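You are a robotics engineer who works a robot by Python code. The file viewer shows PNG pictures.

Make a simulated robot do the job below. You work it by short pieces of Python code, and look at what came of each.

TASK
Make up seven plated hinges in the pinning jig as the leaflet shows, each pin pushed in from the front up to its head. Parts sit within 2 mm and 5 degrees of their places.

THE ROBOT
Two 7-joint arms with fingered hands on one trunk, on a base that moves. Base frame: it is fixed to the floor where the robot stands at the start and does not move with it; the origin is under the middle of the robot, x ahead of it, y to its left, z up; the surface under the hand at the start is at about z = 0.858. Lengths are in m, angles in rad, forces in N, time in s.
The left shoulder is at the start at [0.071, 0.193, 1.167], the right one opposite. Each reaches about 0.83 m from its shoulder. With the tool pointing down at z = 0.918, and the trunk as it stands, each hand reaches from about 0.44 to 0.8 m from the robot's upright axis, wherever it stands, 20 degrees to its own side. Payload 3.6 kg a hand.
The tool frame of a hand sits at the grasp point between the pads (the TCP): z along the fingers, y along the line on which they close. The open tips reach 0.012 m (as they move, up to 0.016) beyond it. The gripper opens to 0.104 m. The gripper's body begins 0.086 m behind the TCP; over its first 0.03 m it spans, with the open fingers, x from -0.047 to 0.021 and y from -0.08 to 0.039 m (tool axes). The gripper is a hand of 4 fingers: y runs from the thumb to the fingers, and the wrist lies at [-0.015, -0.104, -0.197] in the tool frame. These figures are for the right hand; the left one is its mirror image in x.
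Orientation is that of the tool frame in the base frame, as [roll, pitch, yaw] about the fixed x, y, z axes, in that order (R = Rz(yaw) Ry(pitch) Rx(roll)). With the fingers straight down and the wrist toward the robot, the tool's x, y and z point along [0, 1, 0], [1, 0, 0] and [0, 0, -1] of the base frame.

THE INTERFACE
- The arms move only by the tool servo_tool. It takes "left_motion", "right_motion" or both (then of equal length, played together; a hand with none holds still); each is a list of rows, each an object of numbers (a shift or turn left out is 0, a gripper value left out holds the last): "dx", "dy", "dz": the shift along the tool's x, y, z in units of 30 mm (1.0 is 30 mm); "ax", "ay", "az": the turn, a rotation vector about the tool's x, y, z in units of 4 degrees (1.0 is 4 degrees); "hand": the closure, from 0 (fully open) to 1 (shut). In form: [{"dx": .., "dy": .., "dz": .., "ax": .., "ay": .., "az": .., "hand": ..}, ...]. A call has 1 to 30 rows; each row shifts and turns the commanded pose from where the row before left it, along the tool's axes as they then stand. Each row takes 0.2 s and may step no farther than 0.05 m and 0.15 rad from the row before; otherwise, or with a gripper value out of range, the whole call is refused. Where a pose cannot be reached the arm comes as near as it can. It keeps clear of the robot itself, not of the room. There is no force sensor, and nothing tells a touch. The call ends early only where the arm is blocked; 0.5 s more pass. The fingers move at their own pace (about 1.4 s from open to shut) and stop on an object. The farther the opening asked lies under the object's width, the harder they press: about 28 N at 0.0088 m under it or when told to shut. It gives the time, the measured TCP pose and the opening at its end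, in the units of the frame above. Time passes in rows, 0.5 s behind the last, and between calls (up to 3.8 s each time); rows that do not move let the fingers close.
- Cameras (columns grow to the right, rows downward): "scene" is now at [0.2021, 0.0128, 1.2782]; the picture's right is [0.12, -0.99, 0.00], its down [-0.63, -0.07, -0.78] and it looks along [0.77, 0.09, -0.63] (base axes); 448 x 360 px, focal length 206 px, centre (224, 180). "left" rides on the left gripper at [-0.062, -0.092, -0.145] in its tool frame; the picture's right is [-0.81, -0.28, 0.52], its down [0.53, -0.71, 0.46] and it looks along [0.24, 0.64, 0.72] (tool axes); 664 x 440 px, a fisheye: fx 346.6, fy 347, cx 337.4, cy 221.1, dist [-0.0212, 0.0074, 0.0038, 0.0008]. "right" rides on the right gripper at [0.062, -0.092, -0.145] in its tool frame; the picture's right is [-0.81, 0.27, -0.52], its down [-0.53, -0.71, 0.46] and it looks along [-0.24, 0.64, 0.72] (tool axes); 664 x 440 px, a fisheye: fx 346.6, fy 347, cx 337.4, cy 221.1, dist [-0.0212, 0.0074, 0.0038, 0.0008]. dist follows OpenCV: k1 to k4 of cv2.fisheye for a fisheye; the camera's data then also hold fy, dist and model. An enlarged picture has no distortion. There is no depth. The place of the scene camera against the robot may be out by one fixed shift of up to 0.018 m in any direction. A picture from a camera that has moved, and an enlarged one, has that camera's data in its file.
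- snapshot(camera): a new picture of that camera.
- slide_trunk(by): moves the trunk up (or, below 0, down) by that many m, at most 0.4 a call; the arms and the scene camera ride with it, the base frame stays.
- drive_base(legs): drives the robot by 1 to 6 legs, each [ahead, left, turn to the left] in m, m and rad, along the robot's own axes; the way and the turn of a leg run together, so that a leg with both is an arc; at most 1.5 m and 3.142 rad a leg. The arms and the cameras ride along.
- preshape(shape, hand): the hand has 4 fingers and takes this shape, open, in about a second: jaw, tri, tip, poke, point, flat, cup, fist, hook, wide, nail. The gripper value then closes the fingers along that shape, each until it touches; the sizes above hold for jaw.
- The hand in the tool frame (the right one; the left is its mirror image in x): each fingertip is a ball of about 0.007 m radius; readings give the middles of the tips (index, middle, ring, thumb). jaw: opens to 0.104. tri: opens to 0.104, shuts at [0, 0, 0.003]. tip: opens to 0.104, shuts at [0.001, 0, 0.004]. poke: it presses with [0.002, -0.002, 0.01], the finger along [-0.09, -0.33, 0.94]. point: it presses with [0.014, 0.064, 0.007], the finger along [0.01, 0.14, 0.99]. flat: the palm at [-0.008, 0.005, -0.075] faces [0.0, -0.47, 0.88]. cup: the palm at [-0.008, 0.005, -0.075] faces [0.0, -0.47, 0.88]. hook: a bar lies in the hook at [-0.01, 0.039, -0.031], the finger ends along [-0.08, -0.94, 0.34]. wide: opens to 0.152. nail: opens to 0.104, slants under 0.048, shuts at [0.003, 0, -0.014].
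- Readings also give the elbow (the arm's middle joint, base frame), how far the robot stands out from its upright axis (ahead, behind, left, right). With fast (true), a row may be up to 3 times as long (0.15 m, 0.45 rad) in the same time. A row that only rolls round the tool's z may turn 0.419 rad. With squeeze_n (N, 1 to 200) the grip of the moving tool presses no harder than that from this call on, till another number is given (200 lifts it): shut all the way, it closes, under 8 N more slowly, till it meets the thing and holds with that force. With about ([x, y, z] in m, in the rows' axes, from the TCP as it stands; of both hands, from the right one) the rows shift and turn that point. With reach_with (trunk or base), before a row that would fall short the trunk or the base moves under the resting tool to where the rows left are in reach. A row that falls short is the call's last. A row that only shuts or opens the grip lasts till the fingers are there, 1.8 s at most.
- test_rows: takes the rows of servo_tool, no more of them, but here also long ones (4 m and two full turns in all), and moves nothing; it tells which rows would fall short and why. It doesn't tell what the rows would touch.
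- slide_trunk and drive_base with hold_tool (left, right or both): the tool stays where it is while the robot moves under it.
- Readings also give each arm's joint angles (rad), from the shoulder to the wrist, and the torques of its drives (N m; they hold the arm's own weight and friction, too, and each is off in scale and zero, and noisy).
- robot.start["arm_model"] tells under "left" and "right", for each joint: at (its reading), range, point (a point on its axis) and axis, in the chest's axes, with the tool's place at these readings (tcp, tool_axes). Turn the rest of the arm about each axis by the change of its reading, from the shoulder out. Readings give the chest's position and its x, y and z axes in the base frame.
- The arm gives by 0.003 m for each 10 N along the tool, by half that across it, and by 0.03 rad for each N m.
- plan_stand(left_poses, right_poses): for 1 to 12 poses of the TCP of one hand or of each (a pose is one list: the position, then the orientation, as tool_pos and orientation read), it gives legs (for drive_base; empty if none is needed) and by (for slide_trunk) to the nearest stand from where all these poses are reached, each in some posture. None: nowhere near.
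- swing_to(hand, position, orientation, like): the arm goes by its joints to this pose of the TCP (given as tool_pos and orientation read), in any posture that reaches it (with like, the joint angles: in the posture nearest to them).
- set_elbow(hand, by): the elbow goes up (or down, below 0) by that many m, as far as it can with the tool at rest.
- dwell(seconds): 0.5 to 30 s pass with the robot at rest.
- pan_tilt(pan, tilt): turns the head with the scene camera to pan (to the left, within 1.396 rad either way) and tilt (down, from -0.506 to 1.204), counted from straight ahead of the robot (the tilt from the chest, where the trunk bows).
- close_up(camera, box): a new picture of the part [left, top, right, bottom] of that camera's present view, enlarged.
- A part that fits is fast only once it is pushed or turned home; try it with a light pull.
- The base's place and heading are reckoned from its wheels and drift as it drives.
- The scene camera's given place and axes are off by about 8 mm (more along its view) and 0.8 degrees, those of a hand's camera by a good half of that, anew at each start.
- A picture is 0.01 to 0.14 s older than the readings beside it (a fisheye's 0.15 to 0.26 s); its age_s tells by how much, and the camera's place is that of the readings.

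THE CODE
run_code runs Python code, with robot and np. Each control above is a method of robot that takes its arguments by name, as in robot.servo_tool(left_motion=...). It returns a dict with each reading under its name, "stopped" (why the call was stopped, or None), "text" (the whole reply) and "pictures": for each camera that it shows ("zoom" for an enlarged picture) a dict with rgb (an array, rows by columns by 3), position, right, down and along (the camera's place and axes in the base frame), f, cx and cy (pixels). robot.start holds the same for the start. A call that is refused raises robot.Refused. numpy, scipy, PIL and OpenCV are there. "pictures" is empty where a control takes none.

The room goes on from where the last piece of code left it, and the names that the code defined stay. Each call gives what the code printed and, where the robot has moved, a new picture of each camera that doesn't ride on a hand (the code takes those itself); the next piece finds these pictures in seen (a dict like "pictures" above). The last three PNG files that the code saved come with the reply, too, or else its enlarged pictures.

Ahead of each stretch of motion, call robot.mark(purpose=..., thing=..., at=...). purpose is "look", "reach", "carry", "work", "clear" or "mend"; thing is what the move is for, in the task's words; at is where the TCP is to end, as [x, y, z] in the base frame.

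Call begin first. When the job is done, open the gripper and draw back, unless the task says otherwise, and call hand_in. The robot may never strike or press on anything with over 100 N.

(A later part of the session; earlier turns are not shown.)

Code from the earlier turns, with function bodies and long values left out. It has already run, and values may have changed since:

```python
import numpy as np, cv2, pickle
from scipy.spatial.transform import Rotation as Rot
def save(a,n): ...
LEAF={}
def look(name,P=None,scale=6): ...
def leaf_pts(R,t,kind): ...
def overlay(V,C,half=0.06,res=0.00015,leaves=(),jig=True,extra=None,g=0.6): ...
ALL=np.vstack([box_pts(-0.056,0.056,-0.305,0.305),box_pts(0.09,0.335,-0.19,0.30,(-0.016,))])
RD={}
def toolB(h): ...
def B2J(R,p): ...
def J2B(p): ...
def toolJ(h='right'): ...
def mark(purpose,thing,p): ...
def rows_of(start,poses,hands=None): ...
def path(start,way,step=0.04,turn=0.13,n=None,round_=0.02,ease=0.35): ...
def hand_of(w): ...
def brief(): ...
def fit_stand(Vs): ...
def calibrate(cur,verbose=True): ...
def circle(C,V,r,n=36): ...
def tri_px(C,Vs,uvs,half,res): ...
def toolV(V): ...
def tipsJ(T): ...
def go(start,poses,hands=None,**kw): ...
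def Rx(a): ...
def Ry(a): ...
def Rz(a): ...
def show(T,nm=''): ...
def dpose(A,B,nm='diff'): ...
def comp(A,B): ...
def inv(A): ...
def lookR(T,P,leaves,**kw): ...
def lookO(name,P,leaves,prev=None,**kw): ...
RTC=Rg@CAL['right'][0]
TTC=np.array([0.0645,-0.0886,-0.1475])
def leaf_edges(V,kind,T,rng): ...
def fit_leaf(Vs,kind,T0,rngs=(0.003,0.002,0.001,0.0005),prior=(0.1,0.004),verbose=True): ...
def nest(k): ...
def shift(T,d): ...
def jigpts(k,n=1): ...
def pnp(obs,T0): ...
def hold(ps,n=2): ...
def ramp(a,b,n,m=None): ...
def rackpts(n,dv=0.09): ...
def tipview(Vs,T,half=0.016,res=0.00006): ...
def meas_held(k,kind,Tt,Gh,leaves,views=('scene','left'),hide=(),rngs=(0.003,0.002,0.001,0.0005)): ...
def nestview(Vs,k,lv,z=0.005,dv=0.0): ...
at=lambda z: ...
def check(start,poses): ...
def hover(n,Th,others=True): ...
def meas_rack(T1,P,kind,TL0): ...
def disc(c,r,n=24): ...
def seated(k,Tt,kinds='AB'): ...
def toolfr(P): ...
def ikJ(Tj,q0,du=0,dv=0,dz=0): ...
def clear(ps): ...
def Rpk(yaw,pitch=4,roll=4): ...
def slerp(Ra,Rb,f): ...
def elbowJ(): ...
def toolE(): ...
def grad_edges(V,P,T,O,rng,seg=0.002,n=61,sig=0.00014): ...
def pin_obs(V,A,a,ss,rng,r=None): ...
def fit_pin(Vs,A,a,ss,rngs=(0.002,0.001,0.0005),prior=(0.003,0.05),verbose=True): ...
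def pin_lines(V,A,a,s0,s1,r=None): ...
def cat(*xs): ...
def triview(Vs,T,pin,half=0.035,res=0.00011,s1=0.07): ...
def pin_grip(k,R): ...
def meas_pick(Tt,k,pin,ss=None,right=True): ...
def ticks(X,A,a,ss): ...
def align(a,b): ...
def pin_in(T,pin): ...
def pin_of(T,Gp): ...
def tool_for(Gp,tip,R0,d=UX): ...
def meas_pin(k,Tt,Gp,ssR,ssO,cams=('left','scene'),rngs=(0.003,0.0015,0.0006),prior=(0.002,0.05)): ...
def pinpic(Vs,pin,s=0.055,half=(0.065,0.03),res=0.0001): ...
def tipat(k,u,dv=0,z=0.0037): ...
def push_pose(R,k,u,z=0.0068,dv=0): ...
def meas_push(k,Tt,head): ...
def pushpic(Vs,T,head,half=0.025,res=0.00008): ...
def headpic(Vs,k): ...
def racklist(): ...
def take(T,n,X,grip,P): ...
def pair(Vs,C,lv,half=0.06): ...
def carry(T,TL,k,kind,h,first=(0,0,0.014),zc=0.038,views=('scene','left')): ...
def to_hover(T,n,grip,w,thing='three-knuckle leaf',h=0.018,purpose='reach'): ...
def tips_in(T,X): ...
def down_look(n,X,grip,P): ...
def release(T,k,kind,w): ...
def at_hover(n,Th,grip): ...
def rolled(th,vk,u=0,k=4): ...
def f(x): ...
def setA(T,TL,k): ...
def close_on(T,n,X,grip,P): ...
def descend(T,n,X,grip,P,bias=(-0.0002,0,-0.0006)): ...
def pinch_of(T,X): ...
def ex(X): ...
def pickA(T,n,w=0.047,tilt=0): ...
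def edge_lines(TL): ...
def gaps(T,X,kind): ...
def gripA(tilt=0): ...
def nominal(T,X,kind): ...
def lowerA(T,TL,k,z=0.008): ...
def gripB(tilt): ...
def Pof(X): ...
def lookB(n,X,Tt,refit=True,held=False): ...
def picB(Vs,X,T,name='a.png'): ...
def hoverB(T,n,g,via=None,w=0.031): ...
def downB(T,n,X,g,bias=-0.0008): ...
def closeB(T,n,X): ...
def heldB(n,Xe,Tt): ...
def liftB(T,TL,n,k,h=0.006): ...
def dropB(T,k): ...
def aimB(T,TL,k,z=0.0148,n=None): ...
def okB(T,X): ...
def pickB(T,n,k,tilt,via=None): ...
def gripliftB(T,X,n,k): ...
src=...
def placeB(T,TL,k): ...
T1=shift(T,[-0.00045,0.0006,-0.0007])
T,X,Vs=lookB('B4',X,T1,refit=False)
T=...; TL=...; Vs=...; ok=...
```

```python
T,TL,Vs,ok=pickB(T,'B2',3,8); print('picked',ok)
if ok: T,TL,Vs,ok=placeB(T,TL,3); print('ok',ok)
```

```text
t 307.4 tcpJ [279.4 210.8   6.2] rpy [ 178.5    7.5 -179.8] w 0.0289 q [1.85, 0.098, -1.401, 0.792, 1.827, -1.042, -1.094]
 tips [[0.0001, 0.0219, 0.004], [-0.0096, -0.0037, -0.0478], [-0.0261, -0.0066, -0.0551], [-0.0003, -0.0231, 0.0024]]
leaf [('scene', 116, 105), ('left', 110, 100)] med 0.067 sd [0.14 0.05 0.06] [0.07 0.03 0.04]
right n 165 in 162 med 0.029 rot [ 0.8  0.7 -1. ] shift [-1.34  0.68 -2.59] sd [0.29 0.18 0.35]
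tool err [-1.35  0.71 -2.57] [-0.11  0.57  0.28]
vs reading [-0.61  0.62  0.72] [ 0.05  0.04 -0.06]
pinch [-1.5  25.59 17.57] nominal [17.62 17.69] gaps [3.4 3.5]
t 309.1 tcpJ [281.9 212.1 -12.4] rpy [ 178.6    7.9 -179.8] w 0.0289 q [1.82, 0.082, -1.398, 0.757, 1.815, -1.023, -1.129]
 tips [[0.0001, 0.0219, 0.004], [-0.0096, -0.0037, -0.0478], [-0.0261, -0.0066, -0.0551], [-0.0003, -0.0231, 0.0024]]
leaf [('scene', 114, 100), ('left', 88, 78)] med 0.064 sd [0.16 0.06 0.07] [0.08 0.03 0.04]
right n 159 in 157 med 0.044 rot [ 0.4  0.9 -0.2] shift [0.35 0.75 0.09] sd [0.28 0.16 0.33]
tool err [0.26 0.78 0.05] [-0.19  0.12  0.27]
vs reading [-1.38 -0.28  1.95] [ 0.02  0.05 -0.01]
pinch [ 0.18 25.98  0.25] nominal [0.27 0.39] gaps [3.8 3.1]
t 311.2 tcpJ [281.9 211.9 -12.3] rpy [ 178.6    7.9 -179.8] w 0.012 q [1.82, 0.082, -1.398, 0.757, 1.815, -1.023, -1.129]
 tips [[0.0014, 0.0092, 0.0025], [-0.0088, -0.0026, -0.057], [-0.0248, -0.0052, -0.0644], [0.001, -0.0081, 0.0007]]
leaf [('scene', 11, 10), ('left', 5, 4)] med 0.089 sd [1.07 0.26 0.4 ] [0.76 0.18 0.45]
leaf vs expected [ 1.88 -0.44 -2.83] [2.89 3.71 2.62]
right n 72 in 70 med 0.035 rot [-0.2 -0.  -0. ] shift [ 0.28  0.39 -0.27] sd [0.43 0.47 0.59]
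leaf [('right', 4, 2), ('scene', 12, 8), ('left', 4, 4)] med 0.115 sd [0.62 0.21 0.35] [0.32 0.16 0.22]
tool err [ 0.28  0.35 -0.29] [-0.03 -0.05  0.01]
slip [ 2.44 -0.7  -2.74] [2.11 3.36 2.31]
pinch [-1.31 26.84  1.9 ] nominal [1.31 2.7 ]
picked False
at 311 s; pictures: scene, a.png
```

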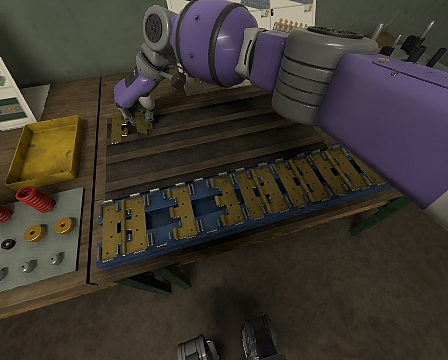

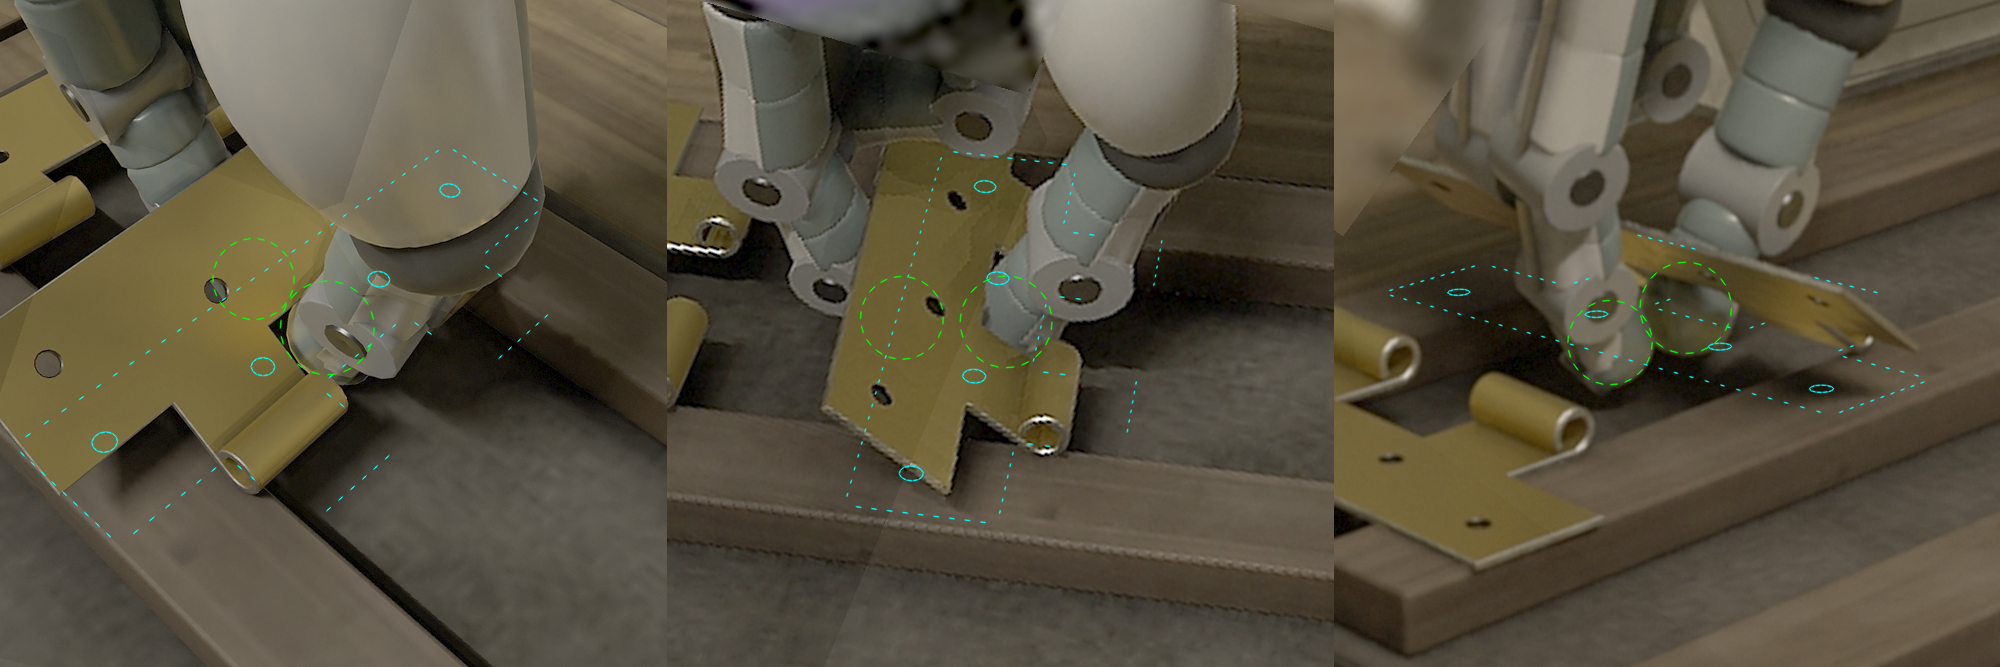

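```python
import inspect,glob,os,re
files=sorted(glob.glob('/workdir/runs/start0/lib*.py'),key=lambda s:int(re.findall(r'lib(\d+)',s)[0]))
def src(name):
    last=None
    for f in files:
        t=open(f).read()
        m=list(re.finditer(r'^def '+name+r'\(.*?(?=^\S|\Z)',t,flags=re.S|re.M))
        if m: last=(f,m[-1].group(0))
    if last: print('#',os.path.basename(last[0])); print(last[1].rstrip())
    else: print('# no src',name)
for n in ['go','hold','path','mark','hand_of','gripB','hoverB','downB','lookB','okB','nominal','gaps','pinch_of','closeB','liftB','gripliftB','pickB','placeB','aimB','dropB','picB']:
    src(n)
```

```text
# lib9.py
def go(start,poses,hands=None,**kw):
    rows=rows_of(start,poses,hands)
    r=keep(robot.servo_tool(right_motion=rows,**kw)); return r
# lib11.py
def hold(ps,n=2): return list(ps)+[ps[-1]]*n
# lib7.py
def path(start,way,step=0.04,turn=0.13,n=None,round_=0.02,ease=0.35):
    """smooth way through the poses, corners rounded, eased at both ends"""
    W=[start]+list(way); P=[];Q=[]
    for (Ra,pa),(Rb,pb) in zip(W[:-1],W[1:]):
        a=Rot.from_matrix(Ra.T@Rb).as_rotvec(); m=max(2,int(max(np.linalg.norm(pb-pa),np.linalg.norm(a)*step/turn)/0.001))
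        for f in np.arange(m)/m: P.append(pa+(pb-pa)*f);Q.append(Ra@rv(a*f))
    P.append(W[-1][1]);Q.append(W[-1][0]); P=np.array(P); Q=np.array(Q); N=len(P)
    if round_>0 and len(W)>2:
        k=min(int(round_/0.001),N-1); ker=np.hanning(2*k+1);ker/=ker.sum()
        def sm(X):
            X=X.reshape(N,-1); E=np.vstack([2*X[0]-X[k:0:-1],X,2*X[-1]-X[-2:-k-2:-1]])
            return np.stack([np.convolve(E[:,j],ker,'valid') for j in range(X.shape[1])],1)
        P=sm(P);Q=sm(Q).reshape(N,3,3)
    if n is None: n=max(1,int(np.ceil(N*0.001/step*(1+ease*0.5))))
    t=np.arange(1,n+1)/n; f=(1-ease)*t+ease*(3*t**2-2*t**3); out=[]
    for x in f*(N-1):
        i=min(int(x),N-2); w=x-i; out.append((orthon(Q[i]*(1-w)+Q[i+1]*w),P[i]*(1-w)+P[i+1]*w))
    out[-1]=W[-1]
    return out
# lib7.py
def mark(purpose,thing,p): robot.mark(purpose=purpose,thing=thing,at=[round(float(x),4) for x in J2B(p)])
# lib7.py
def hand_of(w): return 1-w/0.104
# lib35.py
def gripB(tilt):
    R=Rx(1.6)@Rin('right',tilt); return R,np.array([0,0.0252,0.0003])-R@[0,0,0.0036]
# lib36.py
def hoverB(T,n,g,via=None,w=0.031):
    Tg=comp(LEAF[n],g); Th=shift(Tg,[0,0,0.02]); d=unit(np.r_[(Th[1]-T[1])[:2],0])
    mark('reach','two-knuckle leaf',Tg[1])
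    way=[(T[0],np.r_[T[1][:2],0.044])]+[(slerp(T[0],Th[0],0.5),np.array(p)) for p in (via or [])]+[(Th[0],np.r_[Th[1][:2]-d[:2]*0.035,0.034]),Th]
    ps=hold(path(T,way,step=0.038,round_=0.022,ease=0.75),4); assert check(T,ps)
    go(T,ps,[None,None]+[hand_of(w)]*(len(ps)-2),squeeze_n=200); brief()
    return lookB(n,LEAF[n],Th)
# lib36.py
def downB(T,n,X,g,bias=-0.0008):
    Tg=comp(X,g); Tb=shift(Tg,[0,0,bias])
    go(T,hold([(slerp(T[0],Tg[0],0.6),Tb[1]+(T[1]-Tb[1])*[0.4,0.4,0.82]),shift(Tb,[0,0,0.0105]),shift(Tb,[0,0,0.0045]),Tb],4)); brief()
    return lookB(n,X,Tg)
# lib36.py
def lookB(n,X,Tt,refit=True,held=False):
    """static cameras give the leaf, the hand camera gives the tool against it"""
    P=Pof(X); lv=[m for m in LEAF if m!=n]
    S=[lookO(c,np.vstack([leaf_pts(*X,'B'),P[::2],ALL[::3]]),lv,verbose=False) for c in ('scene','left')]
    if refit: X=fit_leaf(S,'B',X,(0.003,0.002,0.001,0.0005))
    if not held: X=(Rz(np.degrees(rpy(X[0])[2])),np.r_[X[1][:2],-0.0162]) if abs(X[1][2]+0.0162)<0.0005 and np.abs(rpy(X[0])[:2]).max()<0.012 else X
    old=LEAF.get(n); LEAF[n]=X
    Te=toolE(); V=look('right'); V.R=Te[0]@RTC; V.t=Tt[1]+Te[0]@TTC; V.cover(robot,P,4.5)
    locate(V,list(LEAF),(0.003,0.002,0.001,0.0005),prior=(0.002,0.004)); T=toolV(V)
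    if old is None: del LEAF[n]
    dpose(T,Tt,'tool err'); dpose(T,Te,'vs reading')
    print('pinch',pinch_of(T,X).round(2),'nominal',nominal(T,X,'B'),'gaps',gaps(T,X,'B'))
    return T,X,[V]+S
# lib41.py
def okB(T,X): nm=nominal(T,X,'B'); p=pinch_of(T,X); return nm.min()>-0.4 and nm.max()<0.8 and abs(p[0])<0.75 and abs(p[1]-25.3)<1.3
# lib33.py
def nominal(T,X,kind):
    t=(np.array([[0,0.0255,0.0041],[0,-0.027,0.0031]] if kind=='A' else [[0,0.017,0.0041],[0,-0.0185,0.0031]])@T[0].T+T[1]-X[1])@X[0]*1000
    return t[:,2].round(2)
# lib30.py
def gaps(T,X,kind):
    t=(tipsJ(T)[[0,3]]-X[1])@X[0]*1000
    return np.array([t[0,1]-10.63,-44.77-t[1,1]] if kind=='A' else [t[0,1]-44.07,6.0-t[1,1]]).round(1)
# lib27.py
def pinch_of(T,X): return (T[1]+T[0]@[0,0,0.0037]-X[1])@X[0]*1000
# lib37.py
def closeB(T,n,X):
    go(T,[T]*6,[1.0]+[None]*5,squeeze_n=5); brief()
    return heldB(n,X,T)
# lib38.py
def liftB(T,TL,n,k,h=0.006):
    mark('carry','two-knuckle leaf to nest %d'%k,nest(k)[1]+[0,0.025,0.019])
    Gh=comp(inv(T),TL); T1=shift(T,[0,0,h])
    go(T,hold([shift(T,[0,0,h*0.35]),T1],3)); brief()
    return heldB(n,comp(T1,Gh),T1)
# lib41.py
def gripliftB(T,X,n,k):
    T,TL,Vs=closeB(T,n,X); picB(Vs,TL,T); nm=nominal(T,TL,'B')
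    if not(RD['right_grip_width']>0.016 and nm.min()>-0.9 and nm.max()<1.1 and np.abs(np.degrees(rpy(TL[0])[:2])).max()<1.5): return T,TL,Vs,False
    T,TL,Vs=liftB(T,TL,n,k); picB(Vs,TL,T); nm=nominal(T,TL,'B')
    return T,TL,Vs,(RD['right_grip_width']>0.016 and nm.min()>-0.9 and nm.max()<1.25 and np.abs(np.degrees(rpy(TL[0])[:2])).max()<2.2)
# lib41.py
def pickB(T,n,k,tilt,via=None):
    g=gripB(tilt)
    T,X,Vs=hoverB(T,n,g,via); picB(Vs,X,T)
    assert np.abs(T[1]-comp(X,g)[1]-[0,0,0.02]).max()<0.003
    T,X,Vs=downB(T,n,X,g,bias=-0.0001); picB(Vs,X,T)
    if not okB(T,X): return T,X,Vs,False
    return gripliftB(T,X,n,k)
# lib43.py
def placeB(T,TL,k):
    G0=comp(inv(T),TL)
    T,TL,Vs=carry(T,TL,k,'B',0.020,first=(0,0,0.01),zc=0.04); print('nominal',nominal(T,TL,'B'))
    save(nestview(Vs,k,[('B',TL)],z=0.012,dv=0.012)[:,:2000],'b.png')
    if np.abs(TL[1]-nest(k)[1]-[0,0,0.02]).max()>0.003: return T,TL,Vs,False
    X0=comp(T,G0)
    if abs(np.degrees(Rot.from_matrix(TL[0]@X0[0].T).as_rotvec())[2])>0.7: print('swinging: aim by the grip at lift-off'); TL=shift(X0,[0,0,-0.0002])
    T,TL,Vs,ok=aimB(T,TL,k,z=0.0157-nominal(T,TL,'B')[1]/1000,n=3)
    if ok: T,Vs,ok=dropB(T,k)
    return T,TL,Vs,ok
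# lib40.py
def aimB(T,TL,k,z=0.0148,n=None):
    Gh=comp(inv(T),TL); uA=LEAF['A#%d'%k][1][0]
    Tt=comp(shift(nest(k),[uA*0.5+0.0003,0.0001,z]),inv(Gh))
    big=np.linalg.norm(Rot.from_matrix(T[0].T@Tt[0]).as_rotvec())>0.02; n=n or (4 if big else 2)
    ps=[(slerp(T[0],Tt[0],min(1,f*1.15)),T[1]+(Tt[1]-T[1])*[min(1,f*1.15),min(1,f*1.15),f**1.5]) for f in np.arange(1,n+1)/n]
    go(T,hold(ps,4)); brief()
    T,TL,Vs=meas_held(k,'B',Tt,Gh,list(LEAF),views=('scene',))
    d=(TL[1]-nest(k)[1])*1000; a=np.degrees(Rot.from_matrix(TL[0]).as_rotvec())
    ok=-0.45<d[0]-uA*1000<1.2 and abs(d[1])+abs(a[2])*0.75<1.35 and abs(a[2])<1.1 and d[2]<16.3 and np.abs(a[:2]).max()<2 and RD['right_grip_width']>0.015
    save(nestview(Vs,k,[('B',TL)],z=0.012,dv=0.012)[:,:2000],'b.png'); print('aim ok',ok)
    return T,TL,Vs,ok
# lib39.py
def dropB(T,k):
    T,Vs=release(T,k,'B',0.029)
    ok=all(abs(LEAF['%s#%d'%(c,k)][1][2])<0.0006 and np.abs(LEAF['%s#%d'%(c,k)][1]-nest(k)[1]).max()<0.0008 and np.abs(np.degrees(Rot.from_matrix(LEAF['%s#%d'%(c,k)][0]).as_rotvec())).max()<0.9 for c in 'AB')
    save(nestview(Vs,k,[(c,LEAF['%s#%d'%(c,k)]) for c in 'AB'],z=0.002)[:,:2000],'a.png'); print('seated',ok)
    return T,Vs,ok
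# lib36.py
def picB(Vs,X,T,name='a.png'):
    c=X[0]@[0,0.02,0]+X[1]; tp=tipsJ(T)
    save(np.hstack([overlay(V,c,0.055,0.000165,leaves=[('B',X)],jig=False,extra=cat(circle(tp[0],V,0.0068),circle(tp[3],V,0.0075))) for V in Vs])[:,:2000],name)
at 311 s; pictures: none, as the robot has not moved
```

```python
for n in ['heldB','fit_leaf','lookO','look','lookR','locate','toolV','toolE','toolJ','tipsJ','carry','release','meas_held','seated','brief','keep','check','overlay','Pof','dpose','show','rows_of','Rin']:
    src(n)
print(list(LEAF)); show(T); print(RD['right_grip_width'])
```

```text
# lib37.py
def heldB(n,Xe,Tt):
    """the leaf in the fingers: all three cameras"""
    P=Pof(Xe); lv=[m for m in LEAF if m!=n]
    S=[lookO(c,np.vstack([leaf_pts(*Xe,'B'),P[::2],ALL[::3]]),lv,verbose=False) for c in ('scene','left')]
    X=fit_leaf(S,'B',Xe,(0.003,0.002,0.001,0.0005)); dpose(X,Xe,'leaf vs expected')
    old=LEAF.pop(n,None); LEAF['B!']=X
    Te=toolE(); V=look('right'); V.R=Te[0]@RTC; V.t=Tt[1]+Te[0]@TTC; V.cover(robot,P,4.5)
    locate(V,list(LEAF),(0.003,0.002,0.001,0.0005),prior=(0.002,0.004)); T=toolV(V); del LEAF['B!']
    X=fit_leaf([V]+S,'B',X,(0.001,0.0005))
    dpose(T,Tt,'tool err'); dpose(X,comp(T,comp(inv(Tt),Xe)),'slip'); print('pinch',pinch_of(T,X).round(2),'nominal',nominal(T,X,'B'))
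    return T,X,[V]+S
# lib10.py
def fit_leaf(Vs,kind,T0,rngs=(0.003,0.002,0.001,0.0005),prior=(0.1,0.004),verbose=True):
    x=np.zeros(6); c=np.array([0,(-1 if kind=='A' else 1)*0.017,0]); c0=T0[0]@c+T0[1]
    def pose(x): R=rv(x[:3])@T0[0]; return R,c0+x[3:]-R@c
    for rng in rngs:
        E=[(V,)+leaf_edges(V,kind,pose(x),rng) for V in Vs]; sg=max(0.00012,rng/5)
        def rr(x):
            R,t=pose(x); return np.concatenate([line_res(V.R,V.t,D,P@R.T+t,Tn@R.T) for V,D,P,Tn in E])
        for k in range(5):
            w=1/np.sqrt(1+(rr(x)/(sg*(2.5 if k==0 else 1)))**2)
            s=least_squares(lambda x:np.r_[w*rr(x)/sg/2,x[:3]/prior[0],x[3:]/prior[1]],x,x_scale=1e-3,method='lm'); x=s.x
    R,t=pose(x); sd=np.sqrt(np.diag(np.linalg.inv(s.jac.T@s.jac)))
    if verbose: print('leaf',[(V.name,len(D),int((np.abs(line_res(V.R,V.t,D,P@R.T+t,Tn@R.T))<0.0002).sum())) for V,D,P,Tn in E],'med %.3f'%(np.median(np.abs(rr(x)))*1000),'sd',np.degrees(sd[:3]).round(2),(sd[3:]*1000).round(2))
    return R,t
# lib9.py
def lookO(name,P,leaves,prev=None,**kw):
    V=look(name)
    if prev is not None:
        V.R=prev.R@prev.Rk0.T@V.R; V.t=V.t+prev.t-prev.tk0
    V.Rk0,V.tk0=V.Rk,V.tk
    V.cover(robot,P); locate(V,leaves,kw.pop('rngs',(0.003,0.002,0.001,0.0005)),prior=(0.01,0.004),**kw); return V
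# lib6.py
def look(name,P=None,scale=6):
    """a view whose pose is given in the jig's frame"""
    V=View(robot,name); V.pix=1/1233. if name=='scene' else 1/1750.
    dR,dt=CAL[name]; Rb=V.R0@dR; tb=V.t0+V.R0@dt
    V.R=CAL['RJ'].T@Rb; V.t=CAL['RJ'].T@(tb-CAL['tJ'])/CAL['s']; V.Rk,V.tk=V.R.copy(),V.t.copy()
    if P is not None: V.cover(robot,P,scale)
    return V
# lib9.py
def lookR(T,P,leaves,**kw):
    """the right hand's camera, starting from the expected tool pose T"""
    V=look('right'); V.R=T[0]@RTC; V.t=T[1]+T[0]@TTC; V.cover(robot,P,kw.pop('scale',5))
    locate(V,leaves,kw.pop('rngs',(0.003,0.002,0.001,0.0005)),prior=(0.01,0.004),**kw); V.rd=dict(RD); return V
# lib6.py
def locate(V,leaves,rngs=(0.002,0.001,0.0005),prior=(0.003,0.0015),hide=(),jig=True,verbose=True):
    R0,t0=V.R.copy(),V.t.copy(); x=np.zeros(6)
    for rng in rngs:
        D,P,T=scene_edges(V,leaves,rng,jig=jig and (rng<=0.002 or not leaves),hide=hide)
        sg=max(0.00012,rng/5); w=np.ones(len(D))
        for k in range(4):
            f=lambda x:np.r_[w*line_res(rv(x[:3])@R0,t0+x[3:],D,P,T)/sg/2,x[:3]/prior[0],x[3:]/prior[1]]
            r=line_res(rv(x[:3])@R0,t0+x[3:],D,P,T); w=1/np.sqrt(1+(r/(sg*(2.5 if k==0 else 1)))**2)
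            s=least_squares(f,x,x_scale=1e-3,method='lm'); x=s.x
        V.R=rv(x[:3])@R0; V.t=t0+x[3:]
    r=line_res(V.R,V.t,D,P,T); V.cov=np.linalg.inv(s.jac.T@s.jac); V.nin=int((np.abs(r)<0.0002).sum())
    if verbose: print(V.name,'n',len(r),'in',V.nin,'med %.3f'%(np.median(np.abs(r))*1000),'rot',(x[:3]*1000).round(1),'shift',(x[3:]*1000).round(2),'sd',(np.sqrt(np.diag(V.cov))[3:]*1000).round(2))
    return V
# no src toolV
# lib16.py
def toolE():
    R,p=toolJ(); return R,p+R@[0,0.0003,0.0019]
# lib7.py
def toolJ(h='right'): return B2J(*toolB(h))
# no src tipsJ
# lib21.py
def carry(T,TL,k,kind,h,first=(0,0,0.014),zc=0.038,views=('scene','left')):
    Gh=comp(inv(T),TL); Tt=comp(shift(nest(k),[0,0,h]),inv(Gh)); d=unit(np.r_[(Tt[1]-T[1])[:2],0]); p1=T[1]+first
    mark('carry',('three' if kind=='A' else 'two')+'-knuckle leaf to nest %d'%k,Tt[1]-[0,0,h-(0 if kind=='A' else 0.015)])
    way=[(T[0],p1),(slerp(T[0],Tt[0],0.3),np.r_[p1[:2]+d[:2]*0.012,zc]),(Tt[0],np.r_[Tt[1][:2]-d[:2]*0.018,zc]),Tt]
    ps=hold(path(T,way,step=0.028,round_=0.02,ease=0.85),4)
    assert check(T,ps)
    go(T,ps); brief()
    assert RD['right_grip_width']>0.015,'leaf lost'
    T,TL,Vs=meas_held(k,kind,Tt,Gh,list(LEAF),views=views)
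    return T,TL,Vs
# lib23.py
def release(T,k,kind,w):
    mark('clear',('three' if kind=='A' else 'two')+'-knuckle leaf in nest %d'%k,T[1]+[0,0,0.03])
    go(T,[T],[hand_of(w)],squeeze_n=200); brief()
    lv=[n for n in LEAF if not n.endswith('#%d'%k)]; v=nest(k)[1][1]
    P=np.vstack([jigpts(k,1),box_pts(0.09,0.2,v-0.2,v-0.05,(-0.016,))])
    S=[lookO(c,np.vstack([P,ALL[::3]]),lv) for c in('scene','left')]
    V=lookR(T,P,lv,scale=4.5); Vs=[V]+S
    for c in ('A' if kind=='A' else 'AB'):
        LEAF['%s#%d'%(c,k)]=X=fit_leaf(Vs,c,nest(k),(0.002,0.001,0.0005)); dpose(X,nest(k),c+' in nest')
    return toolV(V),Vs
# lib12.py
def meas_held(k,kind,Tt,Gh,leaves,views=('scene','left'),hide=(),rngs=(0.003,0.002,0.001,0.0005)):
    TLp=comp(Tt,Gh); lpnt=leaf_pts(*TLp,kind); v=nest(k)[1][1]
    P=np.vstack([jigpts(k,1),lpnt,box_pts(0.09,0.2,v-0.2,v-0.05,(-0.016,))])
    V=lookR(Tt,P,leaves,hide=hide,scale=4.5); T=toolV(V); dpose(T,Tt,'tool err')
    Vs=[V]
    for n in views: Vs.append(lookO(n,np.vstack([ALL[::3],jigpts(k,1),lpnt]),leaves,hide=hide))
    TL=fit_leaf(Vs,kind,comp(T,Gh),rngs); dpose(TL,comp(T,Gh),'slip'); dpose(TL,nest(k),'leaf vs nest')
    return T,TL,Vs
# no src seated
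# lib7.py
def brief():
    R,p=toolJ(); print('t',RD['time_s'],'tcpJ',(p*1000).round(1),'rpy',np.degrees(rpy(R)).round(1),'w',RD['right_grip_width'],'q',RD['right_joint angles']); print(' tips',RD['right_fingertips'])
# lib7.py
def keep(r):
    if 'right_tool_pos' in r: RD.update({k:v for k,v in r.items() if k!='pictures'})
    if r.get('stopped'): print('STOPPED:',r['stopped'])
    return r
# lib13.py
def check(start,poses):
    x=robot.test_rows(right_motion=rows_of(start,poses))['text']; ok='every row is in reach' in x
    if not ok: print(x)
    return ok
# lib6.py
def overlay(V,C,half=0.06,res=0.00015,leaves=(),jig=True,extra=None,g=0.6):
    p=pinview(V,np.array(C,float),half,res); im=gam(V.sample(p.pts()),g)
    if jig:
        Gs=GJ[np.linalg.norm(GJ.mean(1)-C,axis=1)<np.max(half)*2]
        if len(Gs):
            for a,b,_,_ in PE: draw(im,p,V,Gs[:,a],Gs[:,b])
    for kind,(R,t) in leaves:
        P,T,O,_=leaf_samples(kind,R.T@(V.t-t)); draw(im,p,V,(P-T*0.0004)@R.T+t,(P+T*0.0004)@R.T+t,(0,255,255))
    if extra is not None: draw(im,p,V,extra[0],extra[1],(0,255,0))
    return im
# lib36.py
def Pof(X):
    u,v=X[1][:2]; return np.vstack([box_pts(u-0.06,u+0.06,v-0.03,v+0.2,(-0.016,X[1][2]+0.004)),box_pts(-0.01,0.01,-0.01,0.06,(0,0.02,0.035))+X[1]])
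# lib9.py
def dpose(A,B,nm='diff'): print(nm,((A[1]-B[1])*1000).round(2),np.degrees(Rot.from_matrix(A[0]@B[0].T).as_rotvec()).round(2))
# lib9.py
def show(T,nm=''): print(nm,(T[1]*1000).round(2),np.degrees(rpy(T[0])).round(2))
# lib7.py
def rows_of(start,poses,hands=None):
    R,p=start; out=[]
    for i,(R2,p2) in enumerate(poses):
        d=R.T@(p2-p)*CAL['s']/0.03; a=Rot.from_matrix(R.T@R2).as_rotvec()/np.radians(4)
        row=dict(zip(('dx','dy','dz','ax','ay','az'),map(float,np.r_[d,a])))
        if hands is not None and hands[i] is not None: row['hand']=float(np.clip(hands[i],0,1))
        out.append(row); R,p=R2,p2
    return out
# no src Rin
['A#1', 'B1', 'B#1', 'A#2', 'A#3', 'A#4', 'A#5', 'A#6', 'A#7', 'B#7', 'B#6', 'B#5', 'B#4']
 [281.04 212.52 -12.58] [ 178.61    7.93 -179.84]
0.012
at 311 s; pictures: none, as the robot has not moved
```

```python
X0=(np.eye(3),np.array([0.2809,0.186,-0.0162]))
P=Pof(X0)
S=[lookO(c,np.vstack([leaf_pts(*X0,'B'),P[::2],ALL[::3]]),list(LEAF),verbose=True) for c in ('scene','left')]
V=look('right'); Te=toolE(); V.R=Te[0]@RTC; V.t=Te[1]+Te[0]@TTC; V.cover(robot,P,4.5)
c=X0[1]+[0,0.02,0.008]
save(np.hstack([overlay(W,c,0.065,0.0002,leaves=[('B',X0)],jig=False) for W in [V]+S])[:,:2000],'a.png')
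brief()
```

```text
scene n 1913 in 1651 med 0.085 rot [ 1.2 -0.3  0.8] shift [ 0.06 -0.06  0.39] sd [0.08 0.07 0.07]
left n 880 in 694 med 0.094 rot [ 0.7 -0.6  0.5] shift [0.26 0.3  0.  ] sd [0.1  0.09 0.11]
t 311.2 tcpJ [281.9 211.9 -12.3] rpy [ 178.6    7.9 -179.8] w 0.012 q [1.82, 0.082, -1.398, 0.757, 1.815, -1.023, -1.129]
 tips [[0.0014, 0.0092, 0.0025], [-0.0088, -0.0026, -0.057], [-0.0248, -0.0052, -0.0644], [0.001, -0.0081, 0.0007]]
at 311 s; pictures: a.png
```

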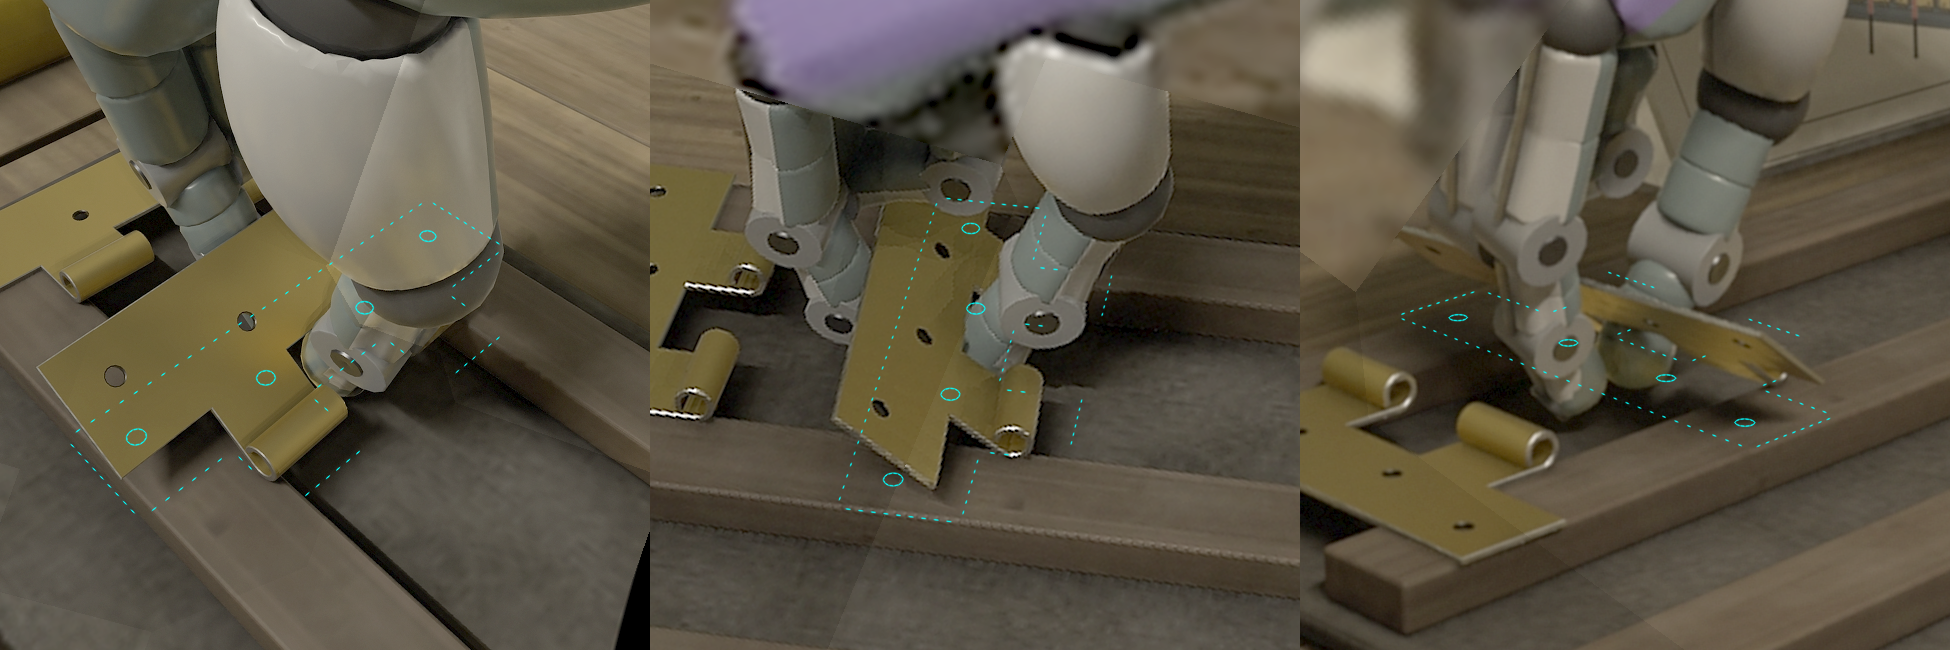

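```python
T=(T[0],np.array([0.28104,0.21252,-0.01258]))
mark('mend','two-knuckle leaf tilted in the fingers: lay it flat again',T[1])
ws=[0.016,0.020,0.024,0.028,0.031,0.034]
go(T,[T]*9,[hand_of(w) for w in ws]+[None]*3,squeeze_n=200); brief()
S=[lookO(c,np.vstack([leaf_pts(*X0,'B'),P[::2],ALL[::3]]),list(LEAF),verbose=True) for c in ('scene','left')]
V=look('right'); Te=toolE(); V.R=Te[0]@RTC; V.t=T[1]+Te[0]@TTC; V.cover(robot,P,4.5)
X=fit_leaf(S,'B',X0,(0.006,0.004,0.003,0.002,0.001,0.0005)); show(X,'B2')
save(np.hstack([overlay(W,c,0.065,0.0002,leaves=[('B',X)],jig=False) for W in [V]+S])[:,:2000],'a.png')
```

```text
t 314.2 tcpJ [281.9 211.9 -12.4] rpy [ 178.6    7.9 -179.8] w 0.0344 q [1.82, 0.082, -1.398, 0.757, 1.815, -1.023, -1.129]
 tips [[0.0003, 0.0236, 0.0043], [-0.0084, -0.0039, -0.0469], [-0.0251, -0.0075, -0.0546], [0.0001, -0.0254, 0.0025]]
scene n 1908 in 1642 med 0.087 rot [ 1.2 -0.3  0.7] shift [ 0.08 -0.02  0.38] sd [0.08 0.07 0.07]
left n 865 in 684 med 0.092 rot [ 0.7 -0.7  0.6] shift [0.22 0.35 0.03] sd [0.09 0.09 0.1 ]
leaf [('scene', 101, 95), ('left', 92, 84)] med 0.066 sd [0.16 0.06 0.07] [0.08 0.03 0.04]
B2 [282.8  186.92 -16.19] [-0.04 -0.03  5.04]
at 314 s; pictures: scene, a.png
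```

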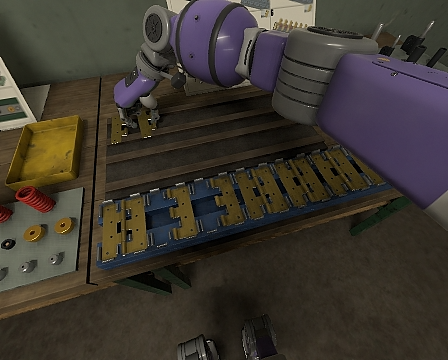

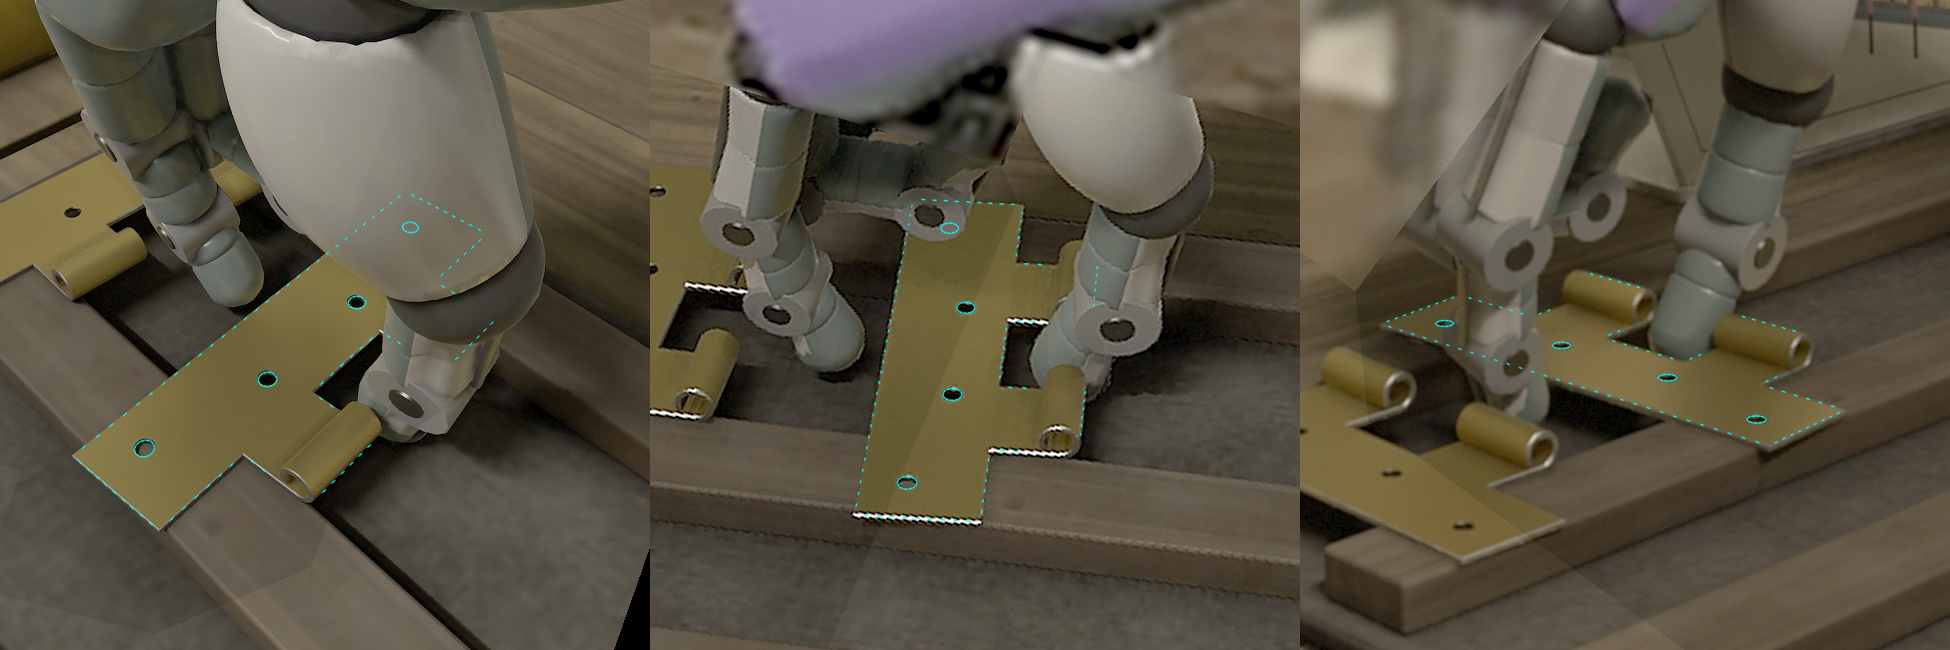

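```python
LEAF['B2']=X
res=[]
for i in range(3):
    T1,X,Vs=lookB('B2',X,T); res.append(T1); show(T1)
picB(Vs,X,T1)
src('circle'); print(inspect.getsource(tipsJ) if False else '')
import subprocess
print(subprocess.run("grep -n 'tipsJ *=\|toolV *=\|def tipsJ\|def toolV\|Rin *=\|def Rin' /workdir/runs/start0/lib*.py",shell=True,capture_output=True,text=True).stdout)
```

```text
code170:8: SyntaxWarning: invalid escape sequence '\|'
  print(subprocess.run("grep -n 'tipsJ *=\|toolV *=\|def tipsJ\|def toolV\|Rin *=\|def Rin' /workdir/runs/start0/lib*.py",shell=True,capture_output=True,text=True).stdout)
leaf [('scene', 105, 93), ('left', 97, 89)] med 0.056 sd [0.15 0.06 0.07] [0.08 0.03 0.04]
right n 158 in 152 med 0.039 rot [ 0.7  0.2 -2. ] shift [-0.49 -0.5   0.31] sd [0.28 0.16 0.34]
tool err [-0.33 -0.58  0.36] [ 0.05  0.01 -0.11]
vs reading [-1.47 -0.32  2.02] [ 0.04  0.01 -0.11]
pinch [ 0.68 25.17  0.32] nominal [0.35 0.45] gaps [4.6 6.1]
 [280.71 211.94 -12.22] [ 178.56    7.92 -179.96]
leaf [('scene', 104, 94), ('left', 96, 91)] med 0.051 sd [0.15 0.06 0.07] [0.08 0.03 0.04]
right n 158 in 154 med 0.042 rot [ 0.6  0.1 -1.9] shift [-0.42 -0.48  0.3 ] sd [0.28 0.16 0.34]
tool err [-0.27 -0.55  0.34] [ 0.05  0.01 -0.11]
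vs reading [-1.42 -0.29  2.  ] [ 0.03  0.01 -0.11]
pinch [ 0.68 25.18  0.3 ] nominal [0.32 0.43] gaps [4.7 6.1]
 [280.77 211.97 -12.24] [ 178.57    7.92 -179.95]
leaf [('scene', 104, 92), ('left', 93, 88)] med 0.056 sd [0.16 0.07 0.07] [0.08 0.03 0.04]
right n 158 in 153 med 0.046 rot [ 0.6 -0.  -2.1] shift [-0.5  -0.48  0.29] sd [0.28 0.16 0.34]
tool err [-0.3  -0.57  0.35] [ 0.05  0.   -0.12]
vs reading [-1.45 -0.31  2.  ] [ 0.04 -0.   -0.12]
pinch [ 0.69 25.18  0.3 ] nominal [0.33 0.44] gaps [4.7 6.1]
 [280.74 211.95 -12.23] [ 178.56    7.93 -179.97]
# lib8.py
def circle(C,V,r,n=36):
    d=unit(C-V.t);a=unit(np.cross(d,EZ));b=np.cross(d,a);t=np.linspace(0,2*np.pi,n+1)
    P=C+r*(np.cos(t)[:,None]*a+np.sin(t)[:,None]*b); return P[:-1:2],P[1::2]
at 314 s; pictures: a.png
```

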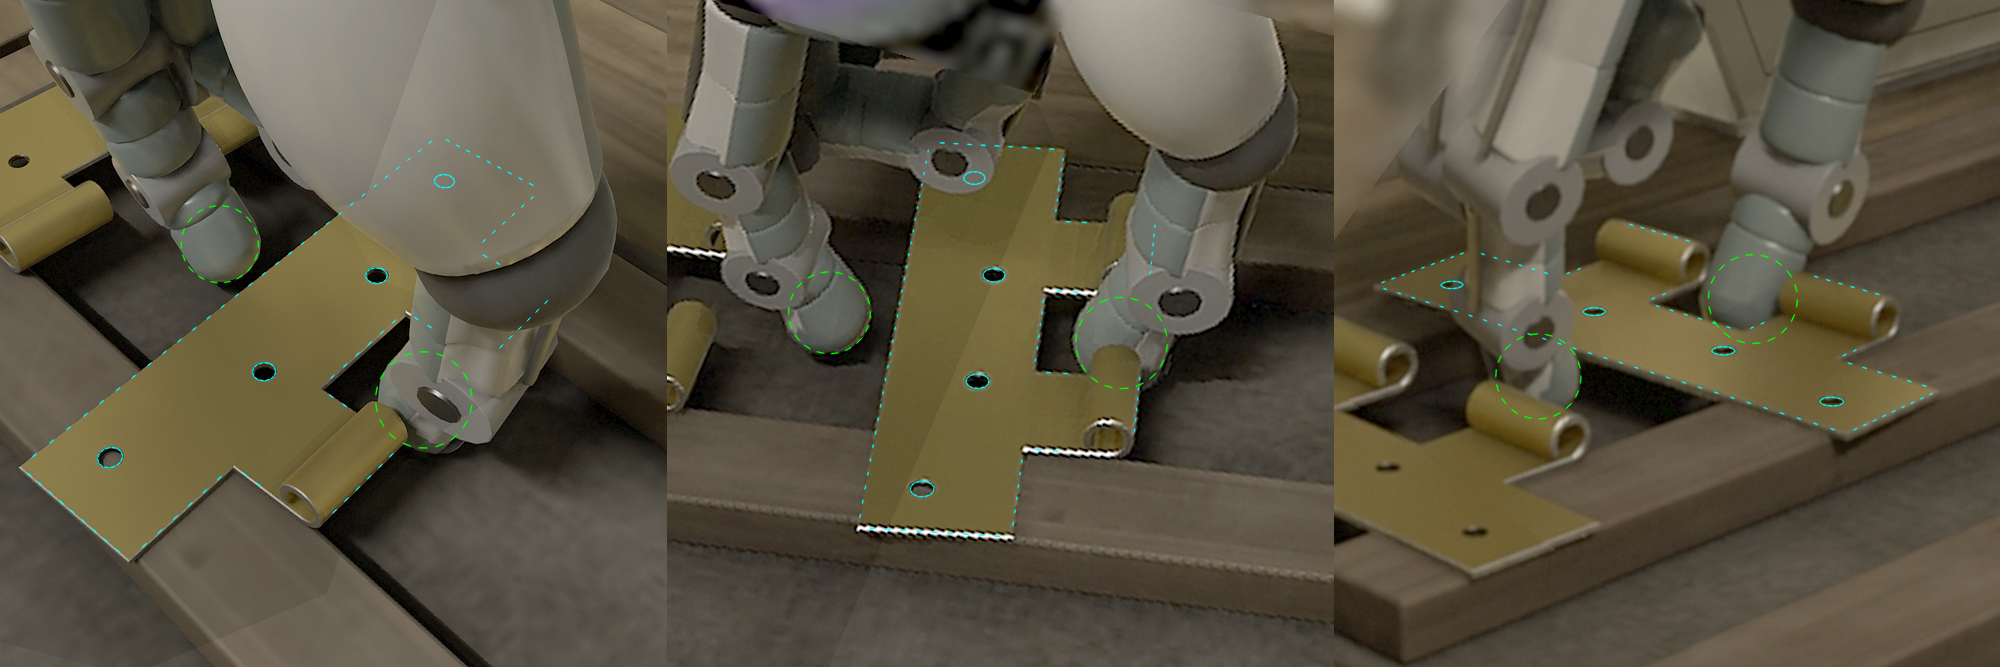

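```python
LEAF['B2']=X
g=gripB(8); Tg=shift(comp(X,g),[0,0,0.0004])
mark('mend','two-knuckle leaf: grip anew',Tg[1])
ps=hold([(slerp(T1[0],Tg[0],0.6),(T1[1]+Tg[1])/2+[0,0,0.0035]),shift(Tg,[0,0,0.0048]),Tg],4)
go(T1,ps,[hand_of(0.030)]+[None]*(len(ps)-1)); brief()
T,X,Vs=lookB('B2',X,Tg); picB(Vs,X,T)
```

```text
t 315.7 tcpJ [279.5 211.9 -10.8] rpy [ 178.2    8.1 -175.5] w 0.0289 q [1.817, 0.047, -1.363, 0.675, 1.847, -1.086, -1.258]
 tips [[0.0002, 0.0207, 0.0045], [-0.0084, -0.0039, -0.0469], [-0.0251, -0.0075, -0.0546], [0.0005, -0.0221, 0.0031]]
leaf [('scene', 102, 90), ('left', 90, 80)] med 0.069 sd [0.16 0.06 0.07] [0.08 0.03 0.04]
right n 155 in 147 med 0.037 rot [ 1.4  0.4 -0.9] shift [-0.24  0.01  0.12] sd [0.28 0.15 0.34]
tool err [-0.21  0.13  0.22] [ 0.27 -0.06 -0.39]
vs reading [ 0.15 -0.25  0.91] [ 0.08  0.02 -0.05]
pinch [-0.24 25.34  0.82] nominal [0.98 0.82] gaps [2.  2.8]
at 316 s; pictures: scene, a.png
```

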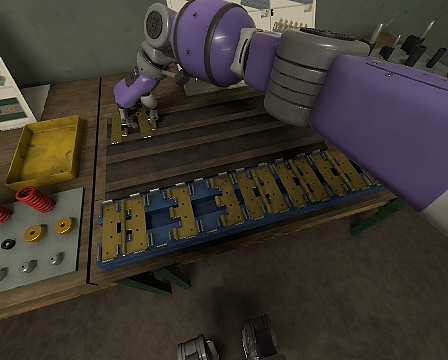

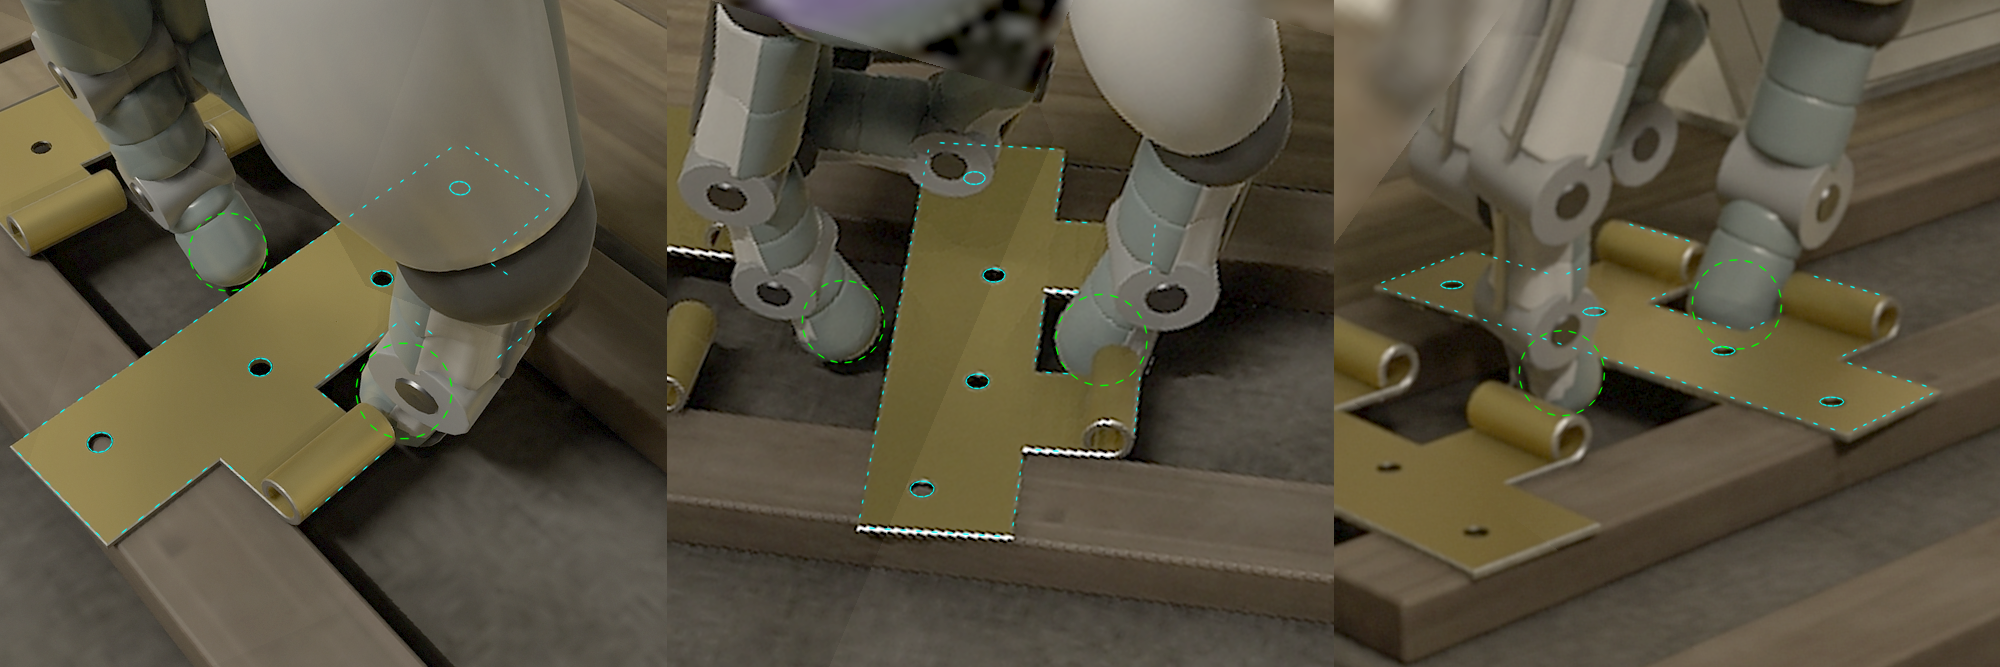

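```python
T,TL,Vs,ok=gripliftB(T,X,'B2',3); print(ok)
```

```text
t 317.5 tcpJ [279.6 211.8 -10.7] rpy [ 178.2    8.1 -175.5] w 0.0198 q [1.817, 0.047, -1.363, 0.674, 1.847, -1.086, -1.258]
 tips [[0.0003, 0.0176, 0.0037], [-0.0084, -0.0036, -0.0558], [-0.0244, -0.0054, -0.0641], [-0.0004, -0.0171, 0.0035]]
leaf [('scene', 109, 97), ('left', 82, 74)] med 0.065 sd [0.15 0.06 0.06] [0.09 0.03 0.05]
leaf vs expected [0.19 0.8  0.12] [0.   0.02 0.46]
right n 146 in 139 med 0.045 rot [-0.2  0.3 -1.4] shift [-0.03 -0.02  0.18] sd [0.29 0.15 0.36]
leaf [('right', 80, 76), ('scene', 108, 97), ('left', 82, 72)] med 0.059 sd [0.13 0.06 0.05] [0.05 0.03 0.04]
tool err [ 0.07 -0.16  0.13] [-0.09 -0.01 -0.03]
slip [ 0.15  0.97 -0.04] [0.03 0.01 0.51]
pinch [-0.26 24.39  0.85] nominal [0.99 0.85]
t 318.6 tcpJ [280.4 211.9  -3.9] rpy [ 178.1    8.1 -175.5] w 0.0198 q [1.826, 0.052, -1.36, 0.688, 1.845, -1.093, -1.246]
 tips [[0.0003, 0.0176, 0.0037], [-0.0083, -0.0011, -0.0567], [-0.0252, -0.005, -0.0641], [-0.0004, -0.0171, 0.0035]]
leaf [('scene', 105, 93), ('left', 72, 67)] med 0.070 sd [0.18 0.06 0.07] [0.09 0.04 0.05]
leaf vs expected [-0.04  0.16 -0.26] [ 0.62 -0.29 -0.33]
right n 150 in 144 med 0.044 rot [-0.8 -0.2 -0.7] shift [ 0.11  0.42 -0.05] sd [0.28 0.15 0.37]
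leaf [('right', 80, 75), ('scene', 104, 92), ('left', 73, 66)] med 0.061 sd [0.14 0.06 0.06] [0.05 0.03 0.04]
tool err [ 0.21  0.26 -0.11] [ 0.08 -0.02  0.05]
slip [-0.25 -0.12 -0.1 ] [ 0.46 -0.27 -0.38]
pinch [-0.15 24.49  0.76] nominal [0.78 0.91]
True
at 319 s; pictures: scene, a.png
```

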